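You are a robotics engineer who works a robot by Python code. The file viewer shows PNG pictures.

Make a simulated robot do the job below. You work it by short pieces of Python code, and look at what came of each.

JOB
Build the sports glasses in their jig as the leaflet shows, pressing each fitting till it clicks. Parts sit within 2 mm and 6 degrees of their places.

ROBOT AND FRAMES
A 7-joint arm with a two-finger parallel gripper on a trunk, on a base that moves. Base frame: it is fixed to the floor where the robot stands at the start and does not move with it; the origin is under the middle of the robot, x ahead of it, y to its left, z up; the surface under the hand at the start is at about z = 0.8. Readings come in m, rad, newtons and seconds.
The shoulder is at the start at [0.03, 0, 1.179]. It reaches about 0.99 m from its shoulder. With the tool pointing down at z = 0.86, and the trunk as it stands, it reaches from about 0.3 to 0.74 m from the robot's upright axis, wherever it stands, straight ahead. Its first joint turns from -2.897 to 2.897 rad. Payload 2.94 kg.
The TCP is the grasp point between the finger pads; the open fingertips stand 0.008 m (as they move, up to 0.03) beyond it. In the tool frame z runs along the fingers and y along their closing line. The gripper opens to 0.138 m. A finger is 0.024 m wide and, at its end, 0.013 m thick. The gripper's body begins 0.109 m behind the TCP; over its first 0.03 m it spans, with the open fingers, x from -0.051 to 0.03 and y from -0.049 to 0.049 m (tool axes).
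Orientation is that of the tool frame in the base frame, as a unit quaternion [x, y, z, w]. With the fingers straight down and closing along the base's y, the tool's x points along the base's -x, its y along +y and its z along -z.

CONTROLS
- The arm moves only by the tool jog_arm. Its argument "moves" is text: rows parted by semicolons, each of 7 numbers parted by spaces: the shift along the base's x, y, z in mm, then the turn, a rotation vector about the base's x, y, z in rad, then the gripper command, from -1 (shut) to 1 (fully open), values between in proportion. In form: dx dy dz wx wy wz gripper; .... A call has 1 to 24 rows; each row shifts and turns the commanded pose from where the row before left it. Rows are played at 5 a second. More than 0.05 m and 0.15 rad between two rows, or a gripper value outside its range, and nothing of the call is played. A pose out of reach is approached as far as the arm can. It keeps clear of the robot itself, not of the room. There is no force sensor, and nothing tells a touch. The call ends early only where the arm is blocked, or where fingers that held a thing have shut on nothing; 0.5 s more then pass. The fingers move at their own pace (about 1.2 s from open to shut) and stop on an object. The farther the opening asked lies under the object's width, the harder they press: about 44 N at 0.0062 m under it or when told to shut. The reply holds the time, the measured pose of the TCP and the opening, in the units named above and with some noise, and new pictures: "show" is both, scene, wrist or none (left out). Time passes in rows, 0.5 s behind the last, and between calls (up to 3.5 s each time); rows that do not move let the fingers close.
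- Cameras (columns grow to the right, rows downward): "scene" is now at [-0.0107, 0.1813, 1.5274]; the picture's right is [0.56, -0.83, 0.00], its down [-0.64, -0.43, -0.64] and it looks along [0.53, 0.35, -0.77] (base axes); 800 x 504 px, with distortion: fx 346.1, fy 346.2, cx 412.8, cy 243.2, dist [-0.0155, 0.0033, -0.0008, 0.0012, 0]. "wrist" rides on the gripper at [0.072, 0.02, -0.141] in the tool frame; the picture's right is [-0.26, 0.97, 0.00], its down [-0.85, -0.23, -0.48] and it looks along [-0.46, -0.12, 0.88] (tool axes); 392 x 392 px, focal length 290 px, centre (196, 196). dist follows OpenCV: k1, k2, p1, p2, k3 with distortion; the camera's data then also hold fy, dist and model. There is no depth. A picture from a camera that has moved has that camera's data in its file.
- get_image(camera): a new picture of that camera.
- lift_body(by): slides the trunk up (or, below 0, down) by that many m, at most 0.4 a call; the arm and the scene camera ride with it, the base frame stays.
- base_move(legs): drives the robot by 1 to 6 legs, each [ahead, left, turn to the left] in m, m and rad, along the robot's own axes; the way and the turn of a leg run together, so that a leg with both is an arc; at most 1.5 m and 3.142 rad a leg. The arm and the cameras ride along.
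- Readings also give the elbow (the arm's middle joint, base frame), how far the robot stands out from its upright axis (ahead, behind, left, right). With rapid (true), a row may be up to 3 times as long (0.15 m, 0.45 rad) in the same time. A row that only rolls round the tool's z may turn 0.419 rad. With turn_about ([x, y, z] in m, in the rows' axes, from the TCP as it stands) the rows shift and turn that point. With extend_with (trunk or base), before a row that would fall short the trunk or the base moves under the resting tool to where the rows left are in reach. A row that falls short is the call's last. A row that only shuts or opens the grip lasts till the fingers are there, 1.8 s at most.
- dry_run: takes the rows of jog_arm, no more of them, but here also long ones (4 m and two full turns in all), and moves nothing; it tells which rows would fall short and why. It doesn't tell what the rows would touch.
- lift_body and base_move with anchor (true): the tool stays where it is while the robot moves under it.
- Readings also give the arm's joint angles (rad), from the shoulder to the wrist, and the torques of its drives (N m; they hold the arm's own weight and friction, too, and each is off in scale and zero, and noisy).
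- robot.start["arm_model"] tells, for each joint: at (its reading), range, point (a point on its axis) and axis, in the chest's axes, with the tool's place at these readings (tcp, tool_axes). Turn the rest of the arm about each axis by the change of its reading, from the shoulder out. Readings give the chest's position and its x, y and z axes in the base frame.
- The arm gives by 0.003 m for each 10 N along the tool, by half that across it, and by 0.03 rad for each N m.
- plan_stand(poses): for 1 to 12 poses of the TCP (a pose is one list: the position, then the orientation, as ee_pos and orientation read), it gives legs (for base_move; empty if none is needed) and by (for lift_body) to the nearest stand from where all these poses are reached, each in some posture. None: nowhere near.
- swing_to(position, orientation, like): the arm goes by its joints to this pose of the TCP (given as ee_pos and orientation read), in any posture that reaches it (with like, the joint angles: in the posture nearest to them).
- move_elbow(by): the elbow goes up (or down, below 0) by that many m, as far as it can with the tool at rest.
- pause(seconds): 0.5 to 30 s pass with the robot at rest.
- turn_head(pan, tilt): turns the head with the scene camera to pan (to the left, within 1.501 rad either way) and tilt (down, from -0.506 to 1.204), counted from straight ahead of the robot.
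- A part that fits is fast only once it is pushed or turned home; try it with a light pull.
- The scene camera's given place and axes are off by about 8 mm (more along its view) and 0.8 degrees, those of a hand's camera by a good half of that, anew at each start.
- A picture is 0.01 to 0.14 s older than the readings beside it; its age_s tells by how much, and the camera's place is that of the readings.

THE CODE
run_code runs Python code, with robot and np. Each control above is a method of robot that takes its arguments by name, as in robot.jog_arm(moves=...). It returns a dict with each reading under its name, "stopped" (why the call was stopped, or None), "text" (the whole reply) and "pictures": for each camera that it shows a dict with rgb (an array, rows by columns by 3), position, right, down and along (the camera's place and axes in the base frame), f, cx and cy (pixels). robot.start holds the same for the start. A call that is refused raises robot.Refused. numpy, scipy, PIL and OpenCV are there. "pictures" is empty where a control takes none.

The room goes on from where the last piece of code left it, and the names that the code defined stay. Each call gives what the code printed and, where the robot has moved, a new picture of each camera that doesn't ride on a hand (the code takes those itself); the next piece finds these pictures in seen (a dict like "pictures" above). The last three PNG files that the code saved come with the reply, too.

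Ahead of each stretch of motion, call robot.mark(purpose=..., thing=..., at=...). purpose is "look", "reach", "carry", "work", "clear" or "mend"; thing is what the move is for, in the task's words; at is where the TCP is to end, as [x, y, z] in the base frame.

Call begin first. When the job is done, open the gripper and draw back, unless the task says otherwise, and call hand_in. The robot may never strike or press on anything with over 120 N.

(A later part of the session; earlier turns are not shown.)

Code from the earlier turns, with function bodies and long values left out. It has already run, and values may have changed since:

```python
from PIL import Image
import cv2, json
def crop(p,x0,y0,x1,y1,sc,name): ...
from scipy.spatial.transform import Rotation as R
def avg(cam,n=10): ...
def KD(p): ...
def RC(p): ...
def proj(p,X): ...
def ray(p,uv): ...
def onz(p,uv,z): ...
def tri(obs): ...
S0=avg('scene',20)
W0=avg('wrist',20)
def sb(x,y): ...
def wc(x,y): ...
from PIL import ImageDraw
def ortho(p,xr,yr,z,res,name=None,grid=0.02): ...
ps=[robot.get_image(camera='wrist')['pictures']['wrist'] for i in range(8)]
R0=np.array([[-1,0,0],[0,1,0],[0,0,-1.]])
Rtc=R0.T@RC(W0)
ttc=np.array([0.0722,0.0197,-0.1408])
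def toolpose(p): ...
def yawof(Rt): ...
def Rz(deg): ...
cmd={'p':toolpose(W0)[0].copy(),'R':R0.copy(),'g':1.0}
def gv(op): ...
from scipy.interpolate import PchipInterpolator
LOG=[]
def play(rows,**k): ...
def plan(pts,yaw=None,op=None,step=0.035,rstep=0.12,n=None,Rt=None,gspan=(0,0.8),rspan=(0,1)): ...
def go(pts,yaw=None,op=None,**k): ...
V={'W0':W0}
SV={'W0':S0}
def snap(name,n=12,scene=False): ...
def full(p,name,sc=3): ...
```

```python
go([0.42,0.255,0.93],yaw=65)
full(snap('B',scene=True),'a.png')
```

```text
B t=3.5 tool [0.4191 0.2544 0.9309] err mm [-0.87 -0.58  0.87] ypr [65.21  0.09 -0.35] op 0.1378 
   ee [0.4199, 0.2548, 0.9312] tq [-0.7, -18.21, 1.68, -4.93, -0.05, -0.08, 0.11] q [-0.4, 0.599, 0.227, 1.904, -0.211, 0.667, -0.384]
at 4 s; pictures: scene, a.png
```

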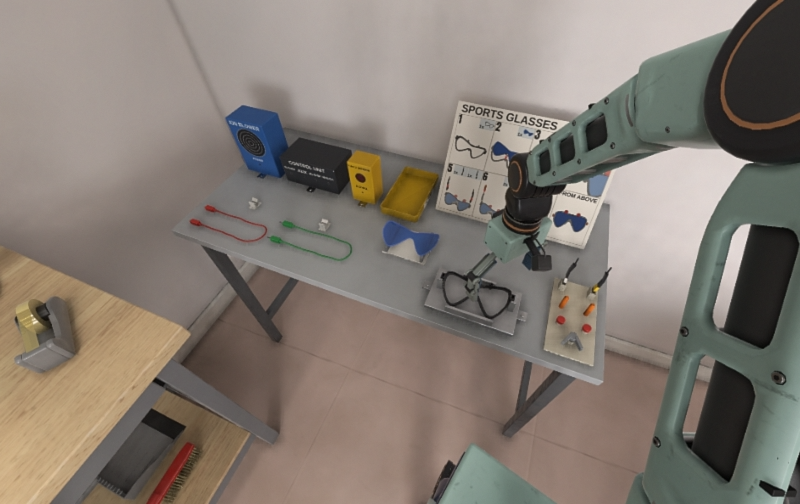

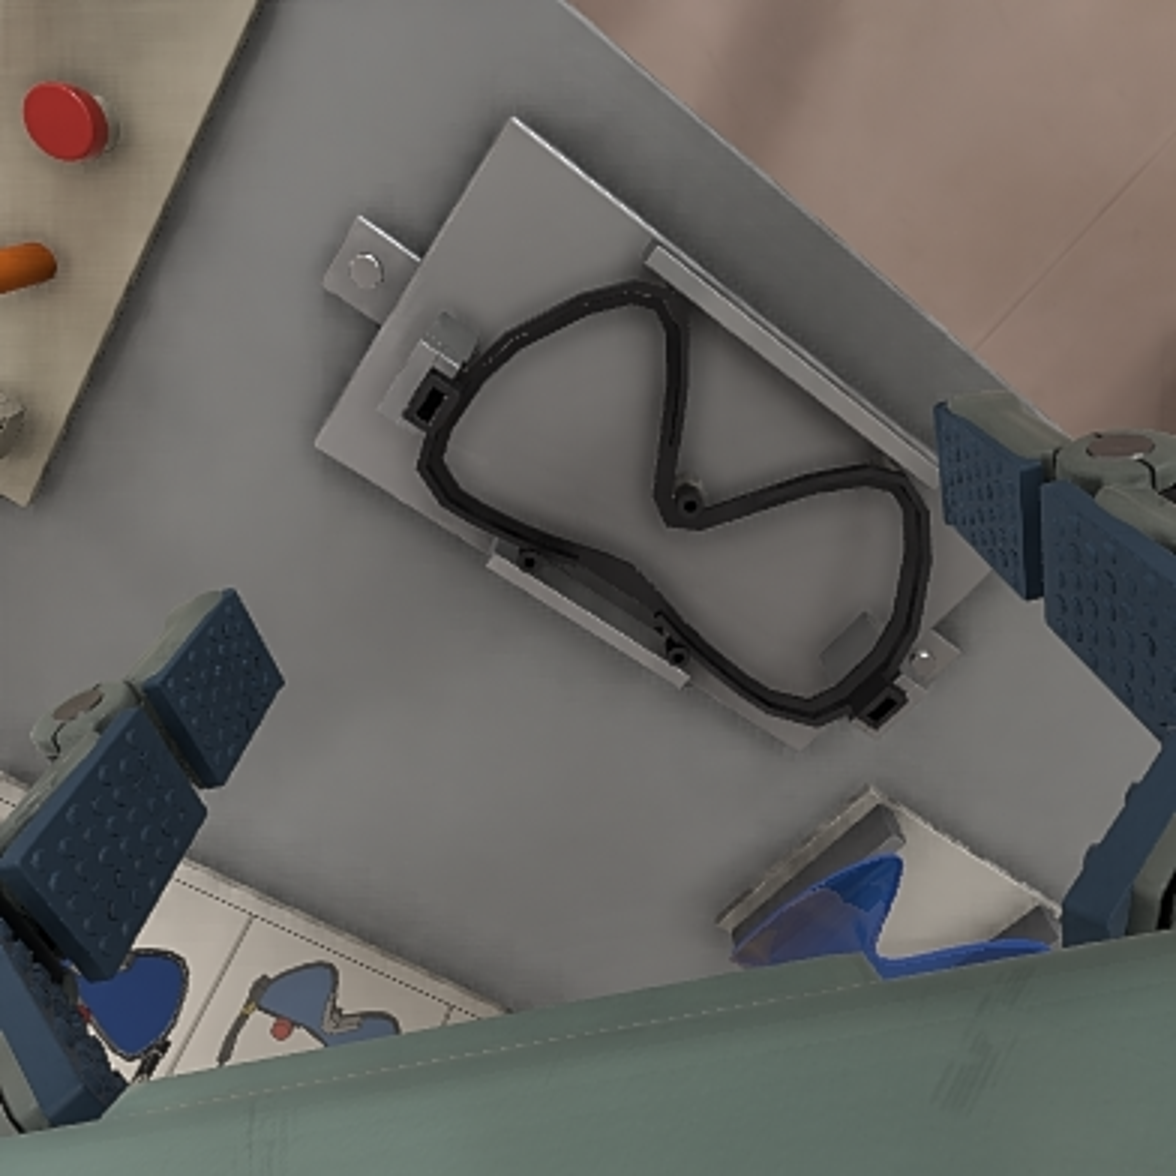

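```python
def gam(p,g=0.55,k=1.0):
    return (255*np.clip(k*p['rgb']/255,0,1)**g)
crop(gam(V['B'],0.6,1.6),115,70,330,260,6,'a.png')
crop(SV['B'],540,180,610,250,12,'b.png')
for n,a,b in [('redL',(325,453),(59,121)),('jig c',(564,266),(513,118)),('jig c2',(564,547),(315,443)),('sock',(622,477),(429,401)),('nose',(837,428),(690,505)),('screw',(531,418),(365,270)),('pinL',(897,540),(677,656)),('pinR',(748,539),(529,561))]:
    print(n,*tri([(V['A'],wc(*a)),(V['B'],wc(*b))]))
```

```text
redL [0.4781 0.1072 0.811 ] [array([-0.2,  0.5]), array([ 0.7, -0.5])]
jig c [0.3875 0.1823 0.7913] [array([ 0.1, -0.1]), array([-0.2, -0.1])]
jig c2 [0.5025 0.2108 0.7917] [array([-0.1,  0.2]), array([ 0.2, -0.1])]
sock [0.4539 0.2227 0.8195] [array([-0.3,  0.2]), array([0.4, 0. ])]
nose [0.416  0.3007 0.8107] [array([0.6, 0.6]), array([-0.2, -1. ])]
screw [0.452  0.1833 0.7818] [array([-0.2,  0.2]), array([ 0.3, -0. ])]
pinL [0.4476 0.3333 0.8306] [array([0.1, 0.5]), array([ 0.2, -0.6])]
pinR [0.465  0.279  0.8229] [array([0.2, 0.2]), array([-0.1, -0.4])]
at 4 s; pictures: a.png, b.png
```

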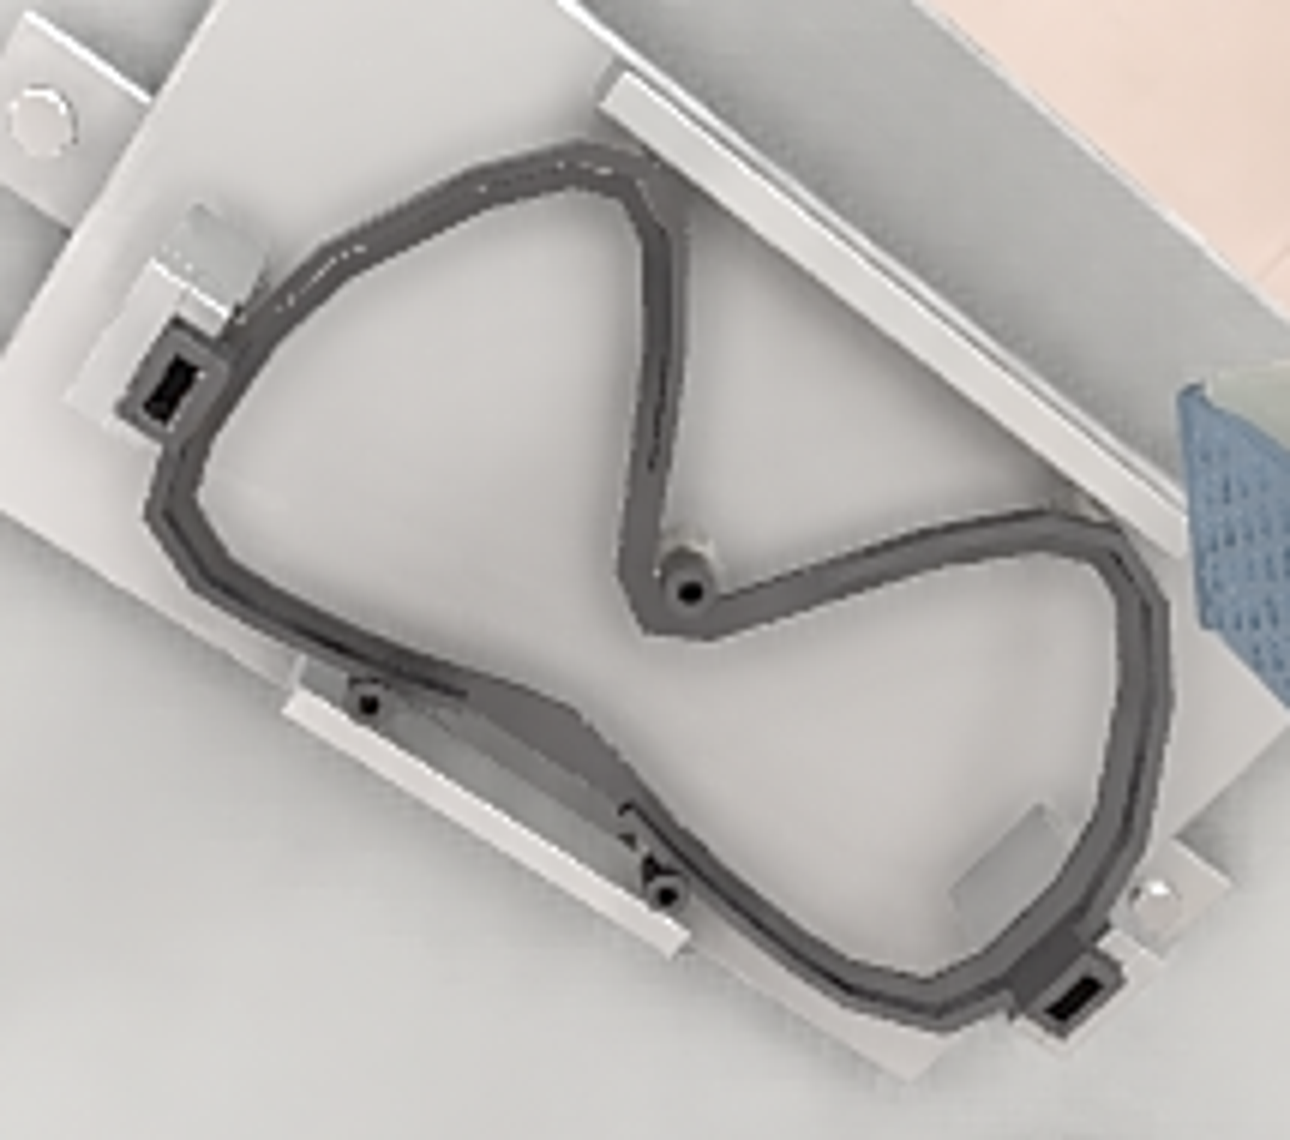

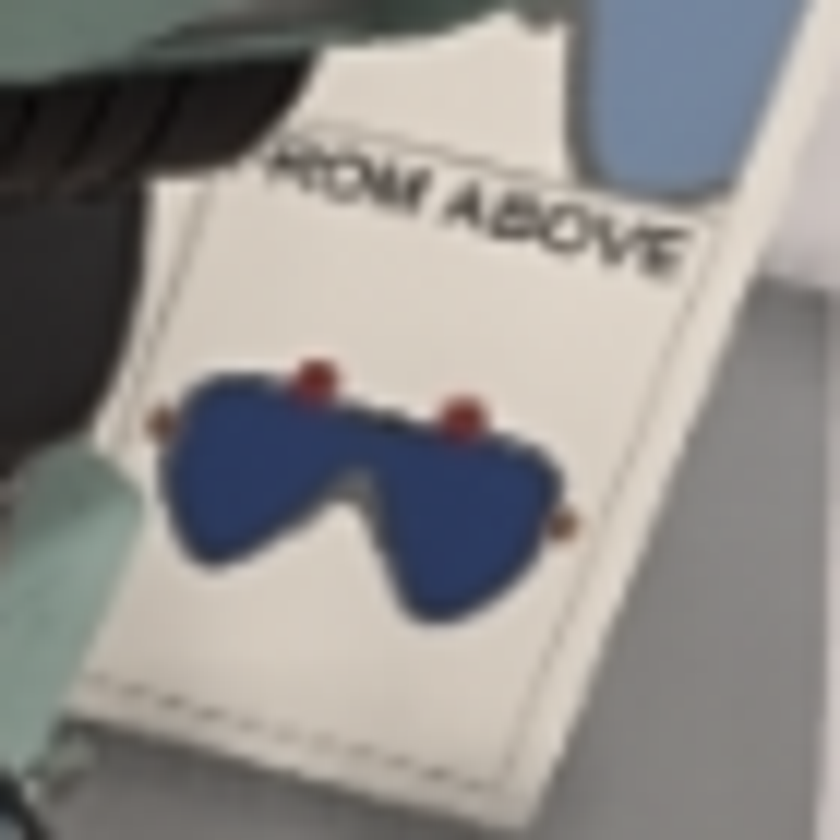

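```python
go([0.428,0.305,0.905],yaw=103)
full(snap('C',scene=True),'a.png')
crop(gam(V['C'],0.6,1.6),110,40,310,290,5,'b.png')
```

```text
C t=5.4 tool [0.4282 0.3041 0.906 ] err mm [ 0.25 -0.87  1.  ] ypr [102.89   0.06  -0.3 ] op 0.1378 
   ee [0.4277, 0.305, 0.9049] tq [-0.08, -18.79, 2.82, -5.36, -0.02, -0.13, 0.06] q [-0.377, 0.738, 0.37, 1.772, -0.387, 0.71, -0.841]
at 5 s; pictures: scene, a.png, b.png
```

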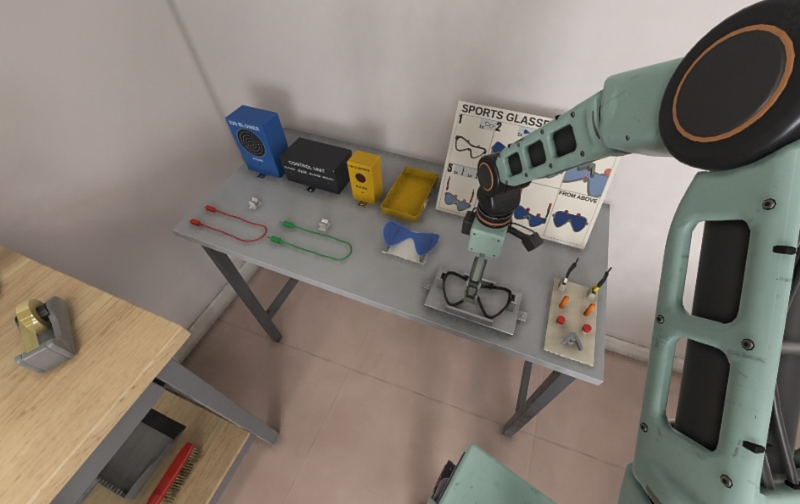

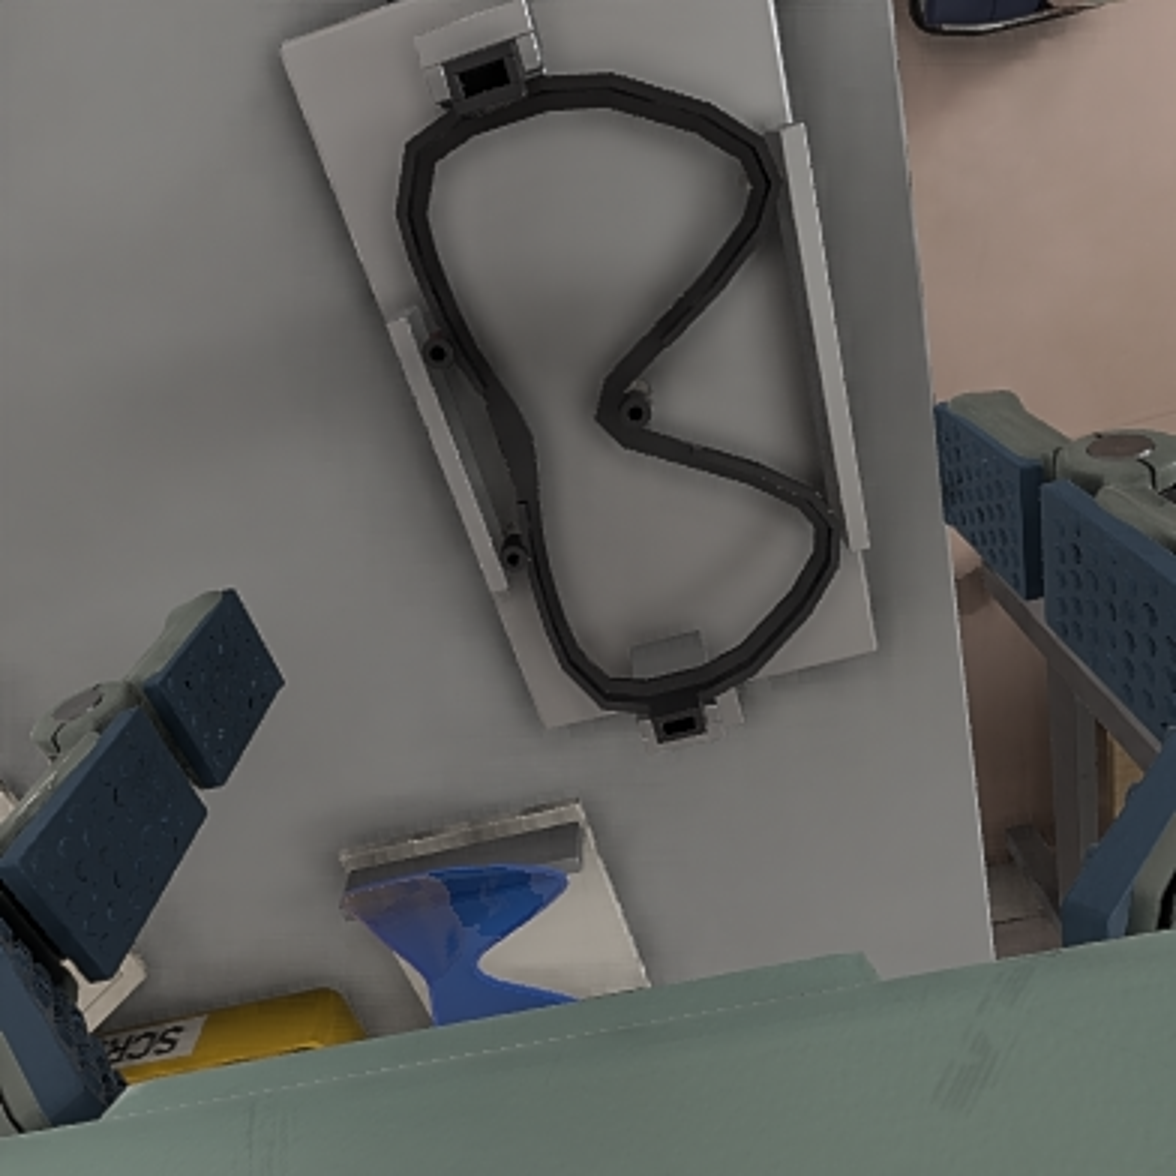

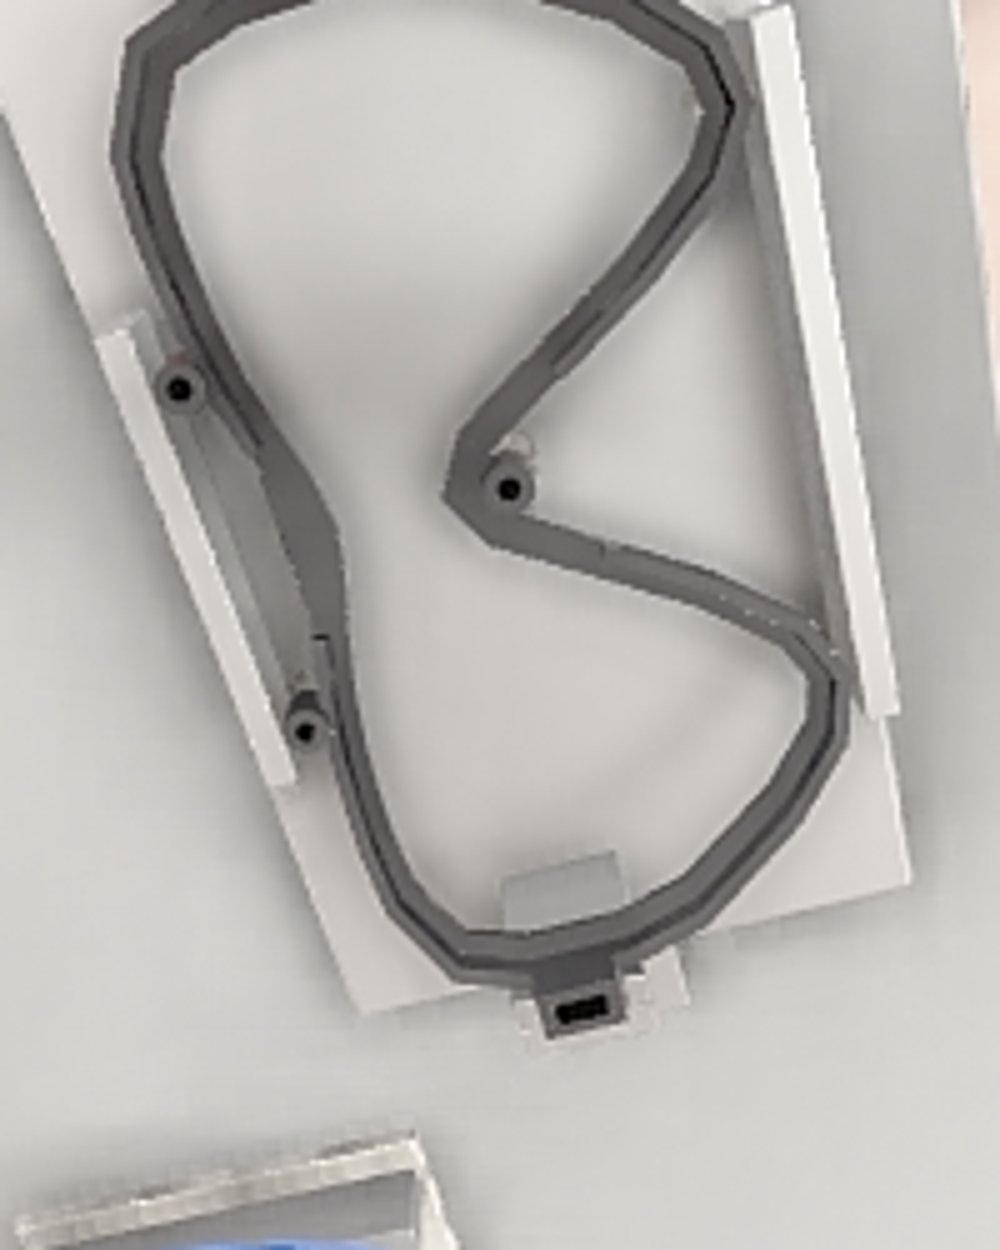

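```python
go([0.444,0.37,0.905],op=0.125)
full(snap('D',scene=True),'a.png')
go([0.472,0.475,0.905],op=0.10)
full(snap('E',scene=True),'b.png')
```

```text
D t=6.3 tool [0.4443 0.3705 0.9046] err mm [ 0.29  0.55 -0.44] ypr [103.05   0.12  -0.26] op 0.1247 
   ee [0.4435, 0.3709, 0.9034] tq [-0.78, -21.39, 2.46, -5.51, -0.06, -0.01, 0.09] q [-0.482, 0.855, 0.37, 1.539, -0.384, 0.826, -0.799]
E t=7.6 tool [0.4706 0.4754 0.9043] err mm [-1.43  0.38 -0.73] ypr [102.96   0.14  -0.33] op 0.0994 
   ee [0.472, 0.4755, 0.9049] tq [-0.8, -25.23, 2.94, -6.37, -0.02, -0.02, 0.04] q [-0.644, 1.093, 0.372, 1.038, -0.377, 1.077, -0.791]
at 8 s; pictures: scene, a.png, b.png
```

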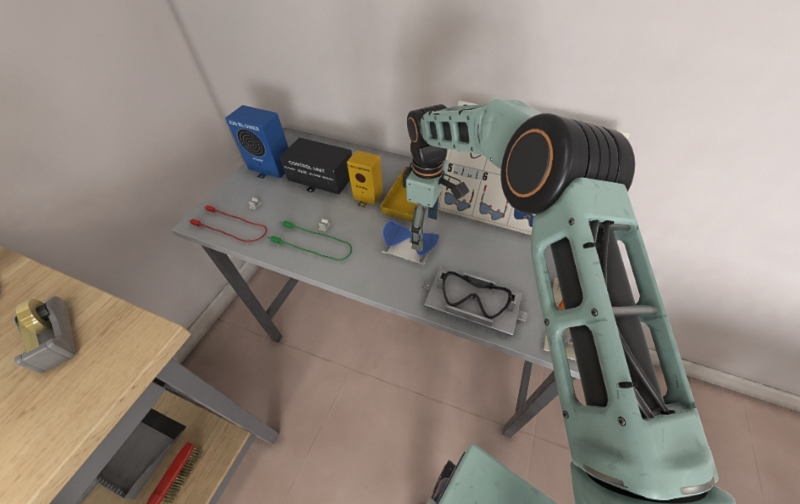

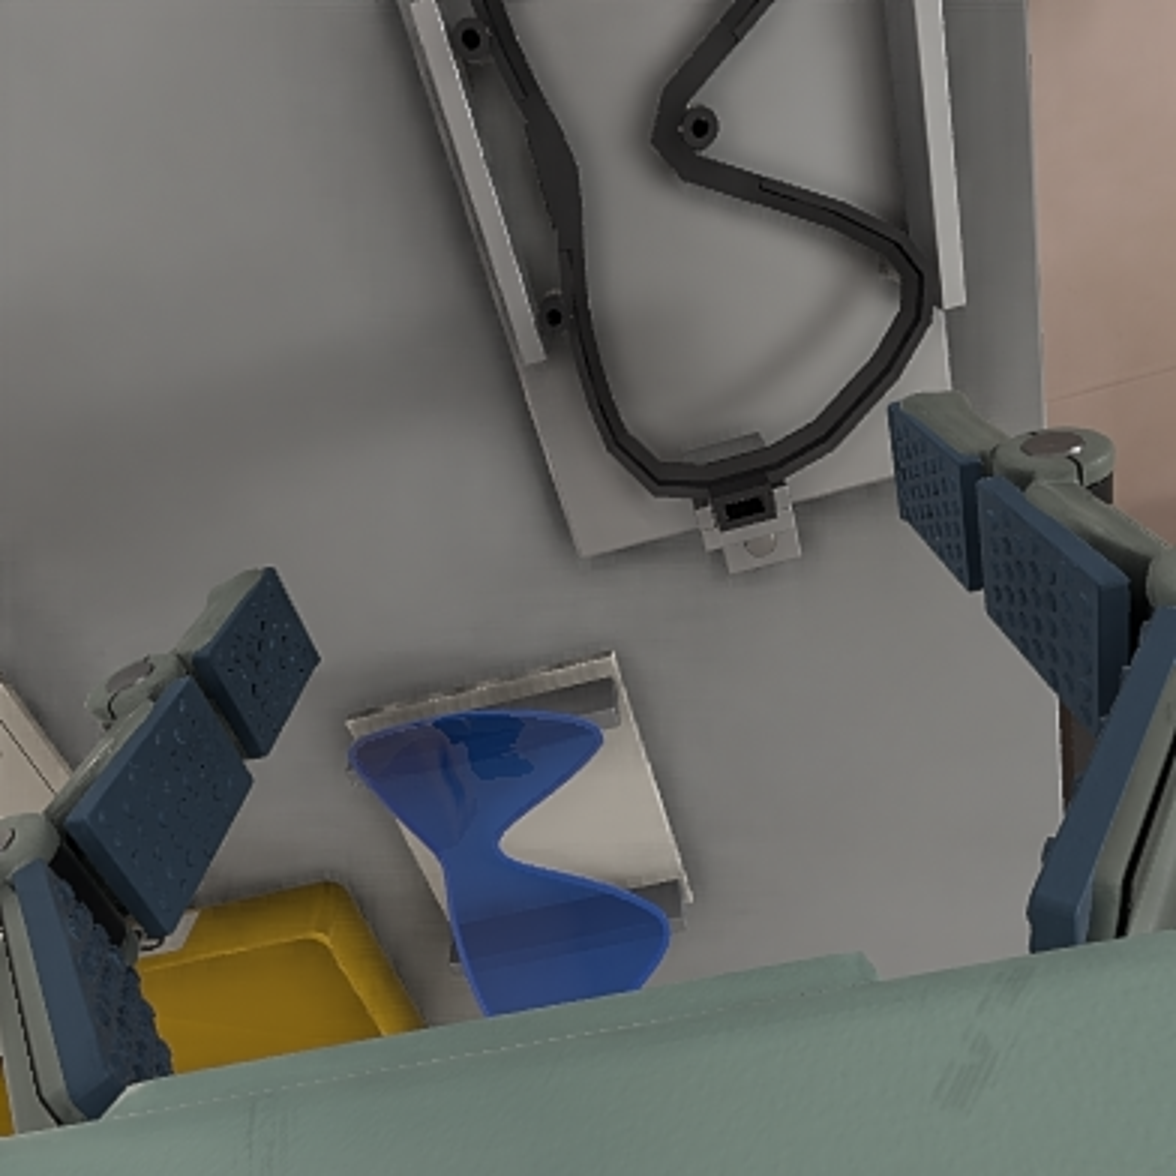

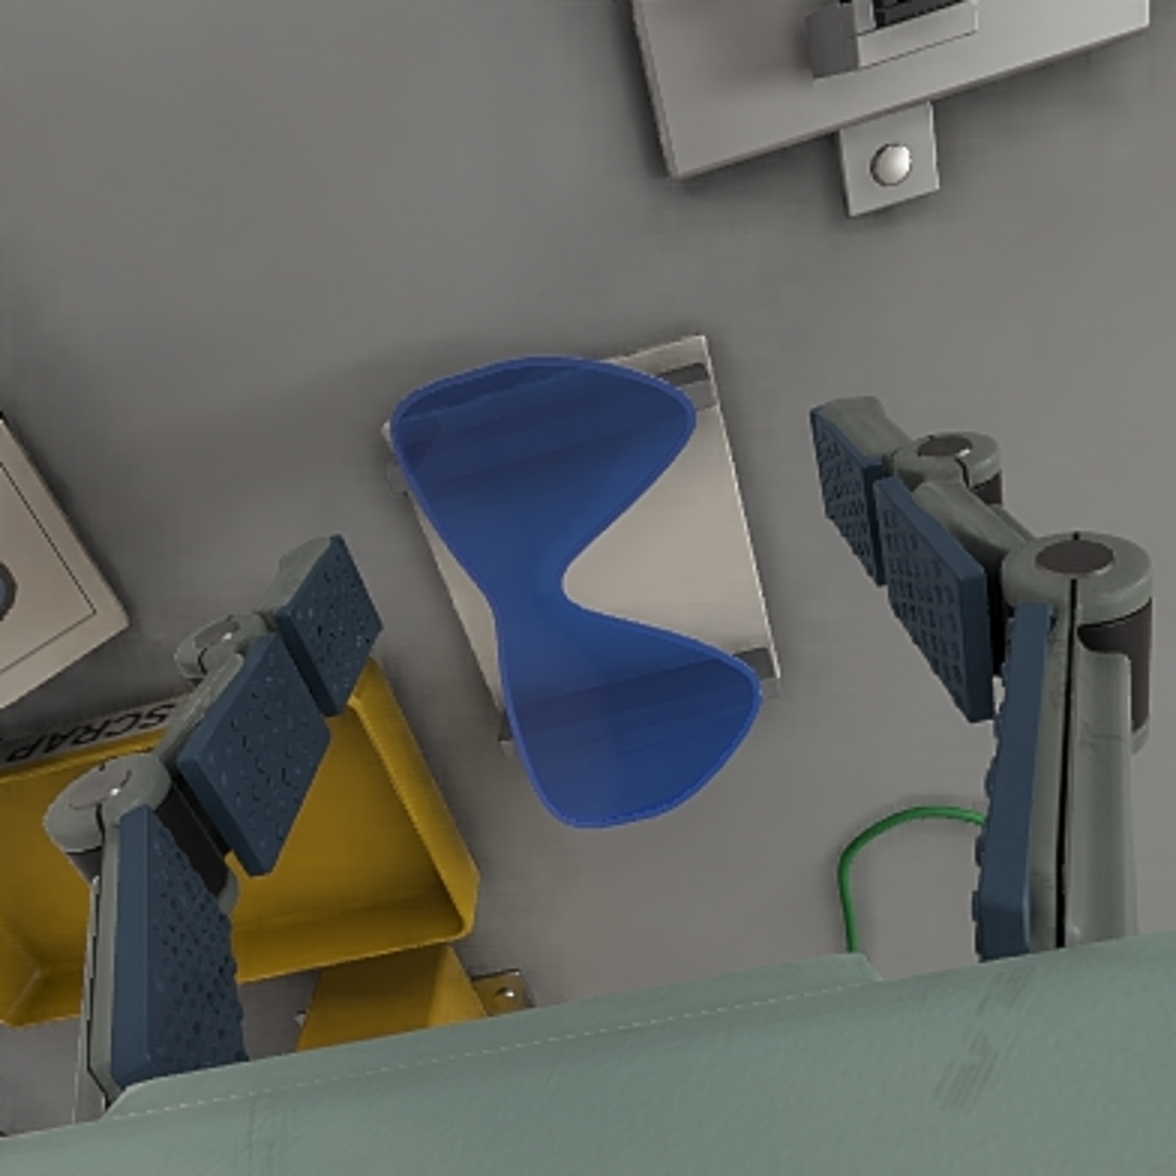

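```python
def gray(p): return p['rgb'].mean(2)
def hole(p,uv,r=4.0):
    g=gray(p); sc=8; x0=int(uv[0])-14; y0=int(uv[1])-14
    gp=np.pad(g,20,mode='edge')[y0+20:y0+49,x0+20:x0+49]
    G=cv2.resize(gp,None,fx=sc,fy=sc,interpolation=cv2.INTER_CUBIC)
    yy,xx=np.mgrid[:G.shape[0],:G.shape[1]]; X=x0+(xx+.5)/sc-.5; Y=y0+(yy+.5)/sc-.5
    d=np.hypot(X-uv[0],Y-uv[1]); lo=G[d<1.5].min(); hi=np.median(G[(d>r*0.9)&(d<r*1.1)]); hi=min(hi,45)
    m=(G<(lo+hi)/2)&(d<r*1.3)
    n,l=cv2.connectedComponents(m.astype(np.uint8)); k=l.ravel()[np.argmin(d+1e3*(~m))]; m=l==k
    return np.array([X[m].mean(),Y[m].mean()]),2*np.sqrt(m.sum()/np.pi)/sc
OBS={}
def add(n,v,uv): OBS.setdefault(n,{})[v]=np.array(uv,float)
H={'nose':{'W0':(990,265),'A':(837,428),'B':(690,505),'C':(636,412),'D':(701,128)},
'pinL':{'W0':(1092,327),'A':(897,540),'B':(677,656),'C':(514,558),'D':(554,317)},
'pinR':{'A':(748,539),'B':(529,561),'C':(438,353),'D':(470,39)},
'sockR':{'W0':(840,397),'A':(622,477),'B':(429,401),'C':(484,76)},
'sockL':{'B':(882,708),'C':(679,725),'D':(745,509)}}
for n in H:
    for v,xy in H[n].items():
        r={'W0':2.5,'A':3,'B':3.5,'C':4,'D':4.5}[v]*(2.2 if 'sock' in n else 1)
        uv,d=hole(V[v],wc(*xy),r); add(n,v,uv); print(n,v,uv.round(2),(uv-wc(*xy)).round(2),round(d,2))
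Cn={'jigNR':{'W0':(718,268),'A':(564,266),'B':(513,118)},
'jigFR':{'W0':(817,474),'A':(564,547),'B':(315,443),'C':(280,47)},
'jigFL':{'B':(799,750),'C':(546,728),'D':(582,557),'E':(672,178)},
'jigNL':{'A':(1131,275),'C':(877,649),'E':(1149,25)},
'tabRN':{'W0':(714,378),'A':(508,388),'B':(360,216)},
'tabRF':{'W0':(735,420),'A':(510,444),'B':(322,285)},
'tabLN':{'A':(1141,399),'B':(960,651),'D':(802,556),'E':(939,189)},
'tabLF':{'D':(731,573),'E':(851,216)},
'trayNL':{'W0':(578,333),'A':(377,244)},'trayNR':{'W0':(400,432),'A':(97,240)},'trayFL':{'W0':(750,643),'A':(417,690),'B':(24,506)},
'table':{'W0':(338,408),'A':(25,165)},
'wallNL':{'A':(1020,286),'C':(870,547),'D':(967,305),'W0':(1093,73)},
'wallFR':{'A':(720,558),'B':(486,565),'C':(387,322)},
'wallFL':{'A':(915,560),'B':(683,688),'C':(495,592),'D':(527,365),'W0':(1116,334)},
'standNR':{'B':(872,787),'C':(580,800),'D':(614,651),'E':(704,335)},
'standFR':{'B':(718,920),'C':(339,854),'D':(346,721),'E':(383,428)},
'standNL':{'D':(692,900),'E':(779,680)},
}
for n in Cn:
    for v,xy in Cn[n].items(): add(n,v,wc(*xy))
def montage(items,name,h=8,sc=10,cols=8):
    W=(2*h+1)*sc; rows=(len(items)+cols-1)//cols
    I=Image.new('RGB',(cols*(W+4),rows*(W+4)))
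    for i,(lab,p,uv) in enumerate(items):
        M=np.array([[1/sc,0,uv[0]-(W/2-.5)/sc],[0,1/sc,uv[1]-(W/2-.5)/sc]])
        a=cv2.warpAffine(p['rgb'].astype(np.float32),M,(W,W),flags=cv2.INTER_CUBIC|cv2.WARP_INVERSE_MAP,borderMode=cv2.BORDER_REPLICATE)
        lo,hi=np.percentile(a,[1,99.5]); a=((a-lo)/(hi-lo+1e-6)*255).clip(0,255)
        t=Image.fromarray(a.astype(np.uint8)); d=ImageDraw.Draw(t); c=W/2-.5
        d.line((c-6,c,c+6,c),fill=(255,0,0)); d.line((c,c-6,c,c+6),fill=(255,0,0)); d.text((2,2),lab,fill=(0,255,0))
        I.paste(t,((i%cols)*(W+4),(i//cols)*(W+4)))
    I.save(name)
montage([(n+' '+v,V[v],OBS[n][v]) for n in Cn for v in Cn[n]],'a.png')
```

```text
nose W0 [330.99  89.17] [1.49 1.34] 2.42
nose A [278.96 143.27] [0.46 1.1 ] 2.69
nose B [229.66 168.33] [0.16 0.49] 3.78
nose C [211.36 137.4 ] [-0.14  0.56] 4.46
nose D [232.89  42.27] [-0.28  0.1 ] 5.67
pinL W0 [364.04 108.27] [ 0.54 -0.23] 2.72
pinL A [299.02 180.08] [0.52 0.58] 2.67
pinL B [225.67 218.97] [0.5 0.8] 3.06
pinL C [170.57 186.  ] [-0.26  0.5 ] 3.52
pinL D [184.26 105.35] [0.1  0.18] 4.92
pinR A [248.89 179.27] [0.06 0.1 ] 2.82
pinR B [176.04 187.11] [0.2  0.61] 3.12
pinR C [145.42 117.45] [-0.08  0.28] 4.9
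pinR D [156.49  12.56] [0.32 0.06] 6.34
sockR W0 [280.27 132.14] [0.77 0.31] 4.92
sockR A [207.37 159.41] [0.54 0.91] 5.63
sockR B [143.05 134.43] [0.55 1.27] 8.11
sockR C [161.04  25.55] [0.2  0.72] 12.99
sockL B [293.63 236.02] [0.13 0.52] 6.4
sockL C [226.06 241.47] [0.22 0.3 ] 7.42
sockL D [247.78 169.08] [-0.06 -0.09] 8.92
at 8 s; pictures: a.png
```

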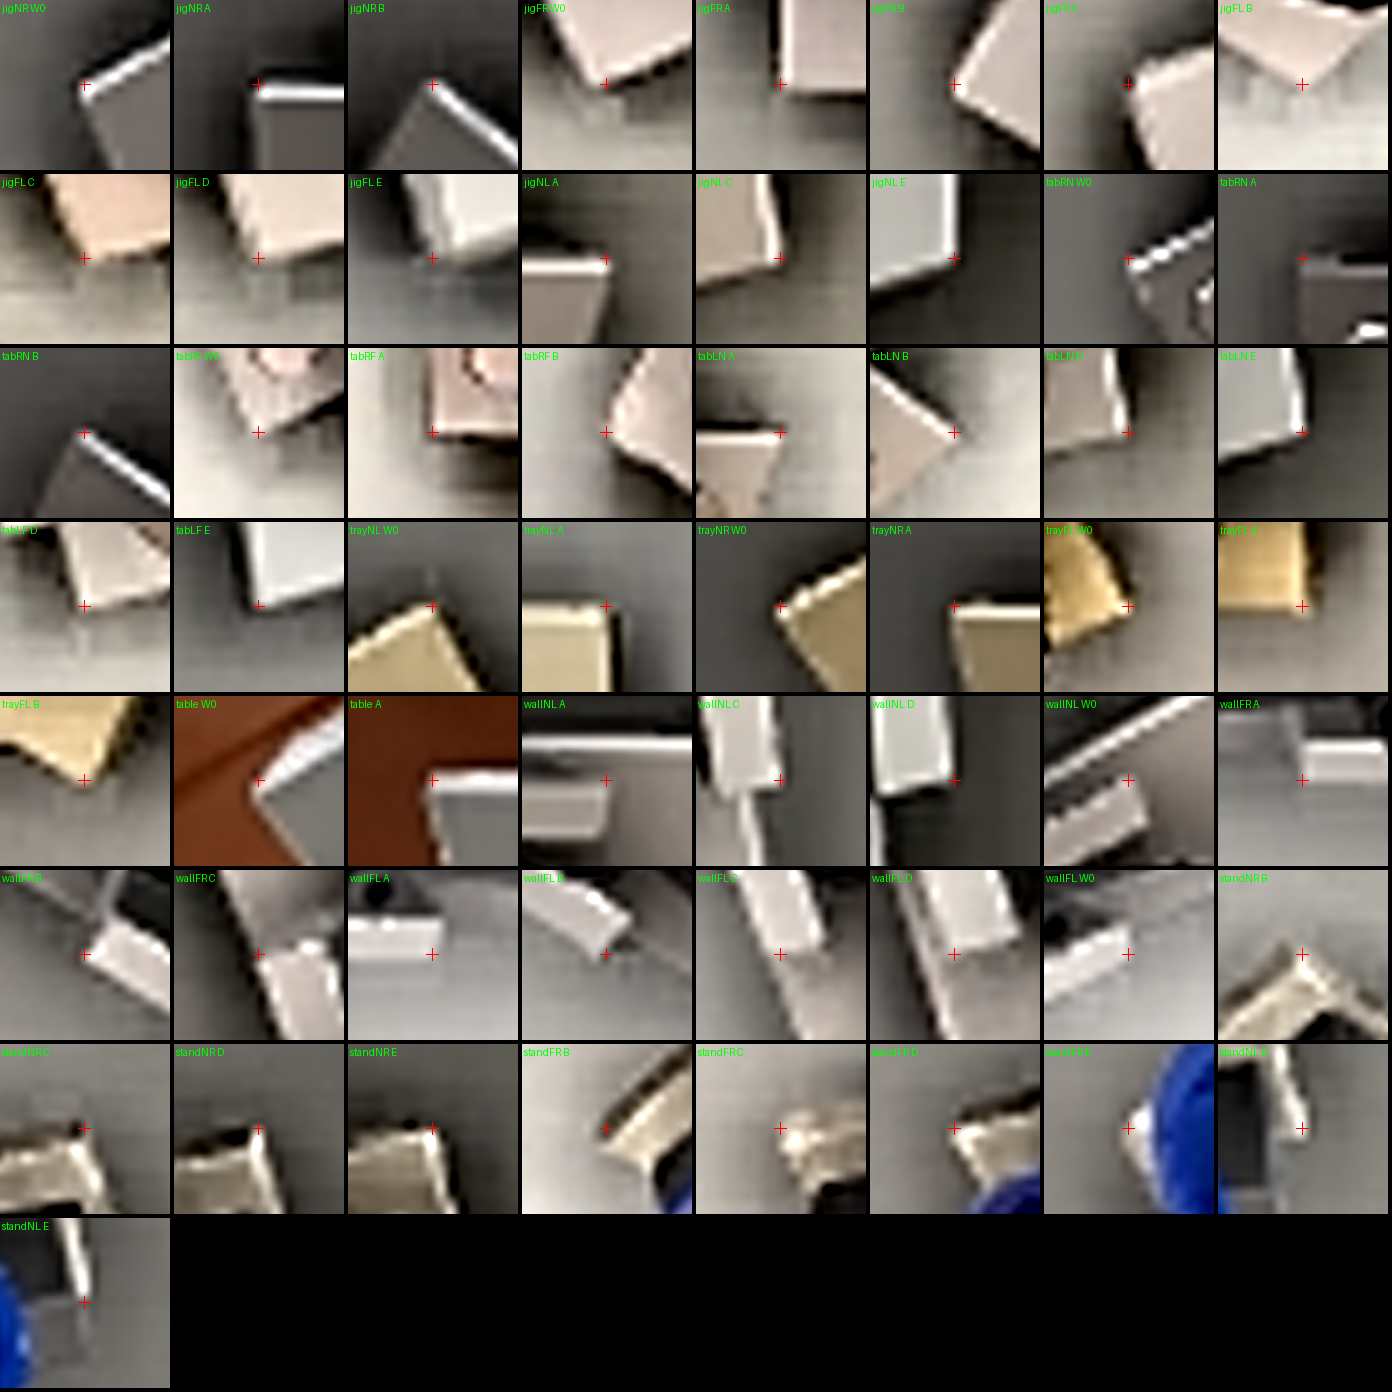

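```python
adj={('jigNR','W0'):(-.3,.9),('jigNR','A'):(-.2,.3),('jigNR','B'):(-.2,-.3),('jigFR','W0'):(-.3,.4),('jigFR','A'):(0,.7),('jigFR','B'):(-.2,.5),('jigFR','C'):(0,-.2),('jigFL','B'):(.6,.3),('jigFL','C'):(.2,.4),('jigFL','D'):(0,.4),('jigFL','E'):(1.5,.3),('jigNL','A'):(.3,.2),('jigNL','C'):(0,.5),('jigNL','E'):(-.1,.4),('tabRN','W0'):(-.2,.4),('tabRN','A'):(0,.2),('tabRN','B'):(-.2,-.2),('tabRF','W0'):(0,.3),('tabRF','A'):(0,.2),('tabRF','B'):(.1,.3),('tabLN','B'):(.2,.3),('tabLN','D'):(-.2,.3),('tabLN','E'):(.3,.3),('tabLF','D'):(-.4,.4),('tabLF','E'):(-.4,.2),('trayNL','W0'):(.1,-.4),('trayNL','A'):(.2,-.1),('trayNR','W0'):(-.1,.3),('trayNR','A'):(-.3,0),('trayFL','W0'):(0,.4),('trayFL','A'):(.4,.2),('trayFL','B'):(.6,.4),('table','W0'):(-.4,.8),('table','A'):(-.4,0),('wallNL','A'):(.1,.4),('wallNL','C'):(.2,.6),('wallNL','D'):(-.1,.3),('wallNL','W0'):(.2,-.2),('wallFR','A'):(.2,.1),('wallFR','B'):(0,.3),('wallFR','C'):(.1,.5),('wallFL','A'):(.7,.5),('wallFL','B'):(-.2,.3),('wallFL','C'):(0,.2),('wallFL','D'):(-.1,0),('wallFL','W0'):(.3,-.6)}
for (n,v),d in adj.items(): OBS[n][v]=wc(*Cn[n][v])+np.array(d)
# red pin top
from scipy.optimize import least_squares
CAL=np.zeros(8)
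def cal(p,c=None,dp=None):
    c=CAL if c is None else c
    t,Rt=toolpose(p)
    if dp is not None: t=t+dp[:3]; Rt=R.from_rotvec(dp[3:]).as_matrix()@Rt
    Rc=Rt@R.from_rotvec(c[3:6]).as_matrix()@Rtc
    q=dict(p); q['position']=t+Rt@(ttc+c[:3]); q['right'],q['down'],q['along']=Rc.T
    q['cx']=195.5;q['cy']=195.5;q['f']=p['f']*(1+c[6]); q['dist']=np.array([c[7],0,0,0,0]); q['t']=t;q['Rt']=Rt
    return q
SIG={}
def BA(free_f=False,pose_s=None,names=None,verbose=True):
    names=names or [n for n in OBS if len(OBS[n])>=2]
    views=sorted({v for n in names for v in OBS[n]})
    X0=np.array([tri([(cal(V[v]),uv) for v,uv in OBS[n].items()])[0] for n in names])
    nv=len(views) if pose_s else 0
    def res(x,det=False):
        c=x[:8]; dp=x[8:8+6*nv].reshape(-1,6); X=x[8+6*nv:].reshape(-1,3)
        out=[];D={}
        for j,v in enumerate(views):
            q=cal(V[v],c,dp[j] if nv else None); idx=[i for i,n in enumerate(names) if v in OBS[n]]
            e=proj(q,X[idx])-np.array([OBS[names[i]][v] for i in idx])
            s=np.array([SIG.get(names[i],0.35) for i in idx])
            out.append((e/s[:,None]).ravel())
            for i,ee in zip(idx,e): D.setdefault(names[i],{})[v]=ee.round(1).tolist()
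        out.append(c/np.array([.004,.004,.006,.008,.008,.008,.01 if free_f else 1e-5,.03 if free_f else 1e-5]))
        if nv: out.append((dp/np.array([pose_s[0]]*3+[pose_s[1]]*3)).ravel())
        return D if det else np.concatenate(out)
    x0=np.r_[CAL,np.zeros(6*nv),X0.ravel()]
    s=least_squares(res,x0,loss='soft_l1',f_scale=1.5,x_scale=1e-3)
    cov=np.linalg.inv(s.jac.T@s.jac); sd=np.sqrt(np.diag(cov))
    X=s.x[8+6*nv:].reshape(-1,3); D=res(s.x,True)
    print('cost',round(s.cost,1),'n',len(s.fun)-len(s.x),'cal',(s.x[:8]*1000).round(2),'sd',(sd[:8]*1000).round(2))
    if verbose:
        for i,n in enumerate(names): print(n,X[i],D[n])
    if nv:
        for j,v in enumerate(views): print(v,(s.x[8+6*j:14+6*j]*1000).round(2))
    return s.x[:8],dict(zip(names,X))
for n in ['standNR','standFR','standNL']: SIG[n]=1.0
for n in H: SIG[n]=0.25
c1,PT=BA()
c2,PT2=BA(True,verbose=False)
c3,PT3=BA(False,(0.0005,0.001),verbose=False)
```

```text
cost 72.4 n 87 cal [-0.23  0.25  1.19 -2.35 -0.92  0.3  -0.   -0.  ] sd [0.64 0.6  5.91 1.63 1.86 1.62 0.01 0.01]
nose [0.4145 0.2991 0.8203] {'A': [0.2, 0.0], 'B': [-0.4, -0.1], 'C': [-0.2, 0.1], 'D': [0.6, 0.1], 'W0': [-0.3, 0.0]}
pinL [0.4499 0.3389 0.8241] {'A': [0.4, -0.0], 'B': [-0.5, -0.1], 'C': [-0.2, 0.1], 'D': [0.5, 0.1], 'W0': [-0.3, 0.2]}
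pinR [0.4644 0.2803 0.8241] {'A': [0.3, 0.0], 'B': [-0.5, -0.0], 'C': [-0.4, -0.1], 'D': [0.8, 0.1]}
sockR [0.4444 0.2219 0.8474] {'A': [0.3, 0.2], 'B': [0.1, 0.0], 'C': [-0.0, -0.1], 'W0': [-0.6, -0.0]}
sockL [0.4047 0.3817 0.8475] {'B': [-0.4, -0.3], 'C': [-0.4, 0.2], 'D': [0.7, 0.2]}
jigNR [0.3859 0.1842 0.8067] {'A': [0.5, 0.1], 'B': [-0.2, -0.1], 'W0': [-0.1, -0.2]}
jigFR [0.4953 0.2119 0.8069] {'A': [0.4, -0.3], 'B': [-0.1, 0.5], 'C': [0.1, -0.1], 'W0': [-1.0, 0.3]}
jigFL [0.4455 0.4148 0.8039] {'B': [-0.2, -0.1], 'C': [0.2, 0.4], 'D': [1.0, -0.2], 'E': [-0.9, -0.0]}
jigNL [0.3354 0.3866 0.8041] {'A': [0.9, -0.1], 'C': [0.1, -0.0], 'E': [-0.4, -0.3]}
tabRN [0.4375 0.1738 0.796 ] {'A': [0.2, -0.2], 'B': [-0.1, -0.0], 'W0': [-0.0, 0.2]}
tabRF [0.4609 0.18   0.7949] {'A': [0.5, 0.2], 'B': [-0.1, -0.1], 'W0': [-0.2, -0.0]}
tabLN [0.3765 0.4204 0.7965] {'A': [0.7, -0.1], 'B': [-0.0, 0.2], 'D': [0.7, -0.4], 'E': [-0.9, -0.1]}
tabLF [0.3991 0.4259 0.7974] {'D': [0.6, 0.1], 'E': [-0.4, -0.1]}
trayNL [0.3961 0.1168 0.8033] {'A': [-0.1, 0.2], 'W0': [-0.0, -0.3]}
trayNR [0.4207 0.0184 0.8031] {'A': [-0.0, 0.0], 'W0': [-0.0, -0.0]}
trayFL [0.5926 0.1639 0.7957] {'A': [0.4, 0.2], 'B': [-0.1, -0.0], 'W0': [-0.3, -0.1]}
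table [ 0.4032 -0.0095  0.7964] {'A': [-0.0, 0.1], 'W0': [-0.0, -0.1]}
wallNL [0.349  0.3396 0.8235] {'A': [1.0, 0.1], 'C': [-0.5, -0.3], 'D': [-0.0, -0.6], 'W0': [0.4, -0.3]}
wallFR [0.4761 0.2728 0.8226] {'A': [0.2, 0.1], 'B': [-0.2, -0.2], 'C': [0.1, 0.1]}
wallFL [0.457  0.351  0.8214] {'A': [0.2, -0.3], 'B': [-0.5, -0.5], 'C': [-0.8, 0.3], 'D': [1.4, 0.1], 'W0': [0.1, 0.6]}
standNR [0.4362 0.4554 0.7947] {'B': [-0.7, -0.6], 'C': [-0.1, 0.5], 'D': [1.1, 0.4], 'E': [-0.4, -0.1]}
standFR [0.5307 0.479  0.7949] {'B': [-0.6, 0.3], 'C': [0.4, 0.6], 'D': [1.5, -0.9], 'E': [-0.9, 0.3]}
standNL [0.4084 0.5708 0.7982] {'D': [0.5, 0.2], 'E': [-0.4, -0.1]}
cost 70.7 n 87 cal [-0.2   0.72  0.98 -0.14 -2.21  1.07 -2.41 -5.87] sd [0.67 0.74 5.89 2.51 2.01 1.87 3.97 3.13]
cost 22.6 n 87 cal [-2.11  1.14 -0.   -1.8   3.47 -3.89  0.   -0.  ] sd [0.99 1.31 5.99 3.06 2.65 3.75 0.01 0.01]
A [-0.09  0.4   0.19  0.16  0.2   0.48]
B [ 0.38 -0.02 -0.32 -0.07 -0.11 -0.18]
C [ 0.27  0.31  0.22  0.3  -0.07 -0.13]
D [-0.89 -0.14 -0.51 -0.04 -0.03  0.27]
E [ 0.17 -0.31  0.04 -0.13 -0.05  0.14]
W0 [-0.1  -0.2   0.31  0.08  0.06 -0.54]
at 8 s; pictures: none, as the robot has not moved
```

```python
print({v:V[v]['age_s'] for v in V})
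def rest(t=0.5):
    r=robot.pause(seconds=t); LOG.append(r); return r
def shift(p,q,box):
    x0,y0,x1,y1=box
    a=gray(p)[y0:y1,x0:x1].astype(np.float32); b=gray(q)[y0:y1,x0:x1].astype(np.float32)
    M=np.eye(2,3,dtype=np.float32); cc,M=cv2.findTransformECC(a,b,M,cv2.MOTION_TRANSLATION,(3,100,1e-6),None,3); return M[:,2]
snap('E1')
rest(); snap('E2')
for v in ['E1','E2']:
    print(V[v]['age_s'],shift(V['E'],V[v],(200,0,392,90)),proj(V[v],PT['tabLF'])-proj(V['E'],PT['tabLF']))
print(LOG[-1]['text'])
```

```text
{'W0': 0.03, 'A': 0.023, 'B': 0.025, 'C': 0.017, 'D': 0.03, 'E': 0.041}
E1 t=7.6 tool [0.4706 0.4754 0.9043] err mm [-1.43  0.38 -0.73] ypr [102.96   0.14  -0.33] op 0.0994 
   ee [0.472, 0.4755, 0.9049] tq [-0.8, -25.23, 2.94, -6.37, -0.02, -0.02, 0.04] q [-0.644, 1.093, 0.372, 1.038, -0.377, 1.077, -0.791]
E2 t=8.1 tool [0.4703 0.4756 0.9044] err mm [-1.65  0.56 -0.63] ypr [102.97   0.1   -0.25] op 0.0994 
   ee [0.4718, 0.4758, 0.905] tq [-0.84, -24.81, 2.78, -7.0, 0.09, -0.05, 0.04] q [-0.644, 1.091, 0.372, 1.042, -0.377, 1.073, -0.789]
0.041 [-0.001   0.0018] [[0. 0.]]
0.049 [-0.2027 -0.9273] [[-0.1333 -0.4095]]
clock: 8.1
ee_pos: [0.4718, 0.4758, 0.905]
orientation: [0.783, -0.622, 0.001, 0.001]
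opening: 0.0994
joint angles: [-0.644, 1.091, 0.372, 1.042, -0.377, 1.073, -0.789]
joint torques: [-0.84, -24.81, 2.78, -7.0, 0.09, -0.05, 0.04]
elbow: [0.2877, 0.2106, 1.3175]
trunk travel left (down, up): [-0.399, 0.054]
robot x, y, heading: [0.0013, -0.0033, -0.001]
stands out: [0.545, 0.283, 0.529, 0.283]
chest position: [0.0001, 0.0006, 1.1787]
chest axes: [[1.0, 0.0, 0.0], [0.0, 1.0, 0.0], [0.0, 0.0, 1.0]]
head pan, tilt: [0.588, 0.881]
at 8 s; pictures: scene
```

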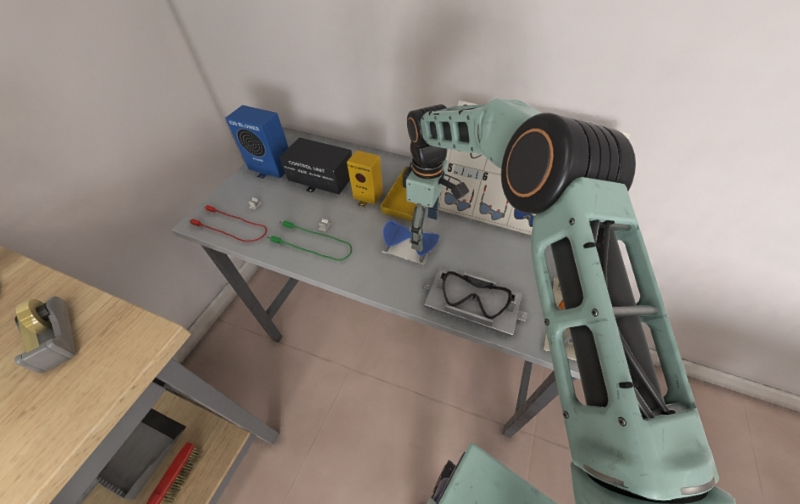

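```python
def multi(items,name,cols=3):
    ims=[]
    for p,(x0,y0,x1,y1),sc in items:
        rgb=p['rgb'] if isinstance(p,dict) else p
        ims.append(Image.fromarray(rgb.clip(0,255).astype(np.uint8)).crop((x0,y0,x1,y1)).resize((int((x1-x0)*sc),int((y1-y0)*sc)),Image.BICUBIC))
    w=max(i.width for i in ims);h=max(i.height for i in ims)
    I=Image.new('RGB',(w*cols,h*((len(ims)+cols-1)//cols)))
    for i,m in enumerate(ims): I.paste(m,((i%cols)*w,(i//cols)*h))
    I.save(name)
G=lambda v:gam(V[v],0.8,1.7)
multi([(G('C'),(50,190,100,270),8),(G('D'),(62,180,112,260),8),(G('E2'),(84,170,134,250),8),(G('C'),(305,125,355,205),8),(G('D'),(290,125,340,205),8),(G('E2'),(262,125,312,205),8)],'a.png')
```

```text
at 8 s; pictures: a.png
```

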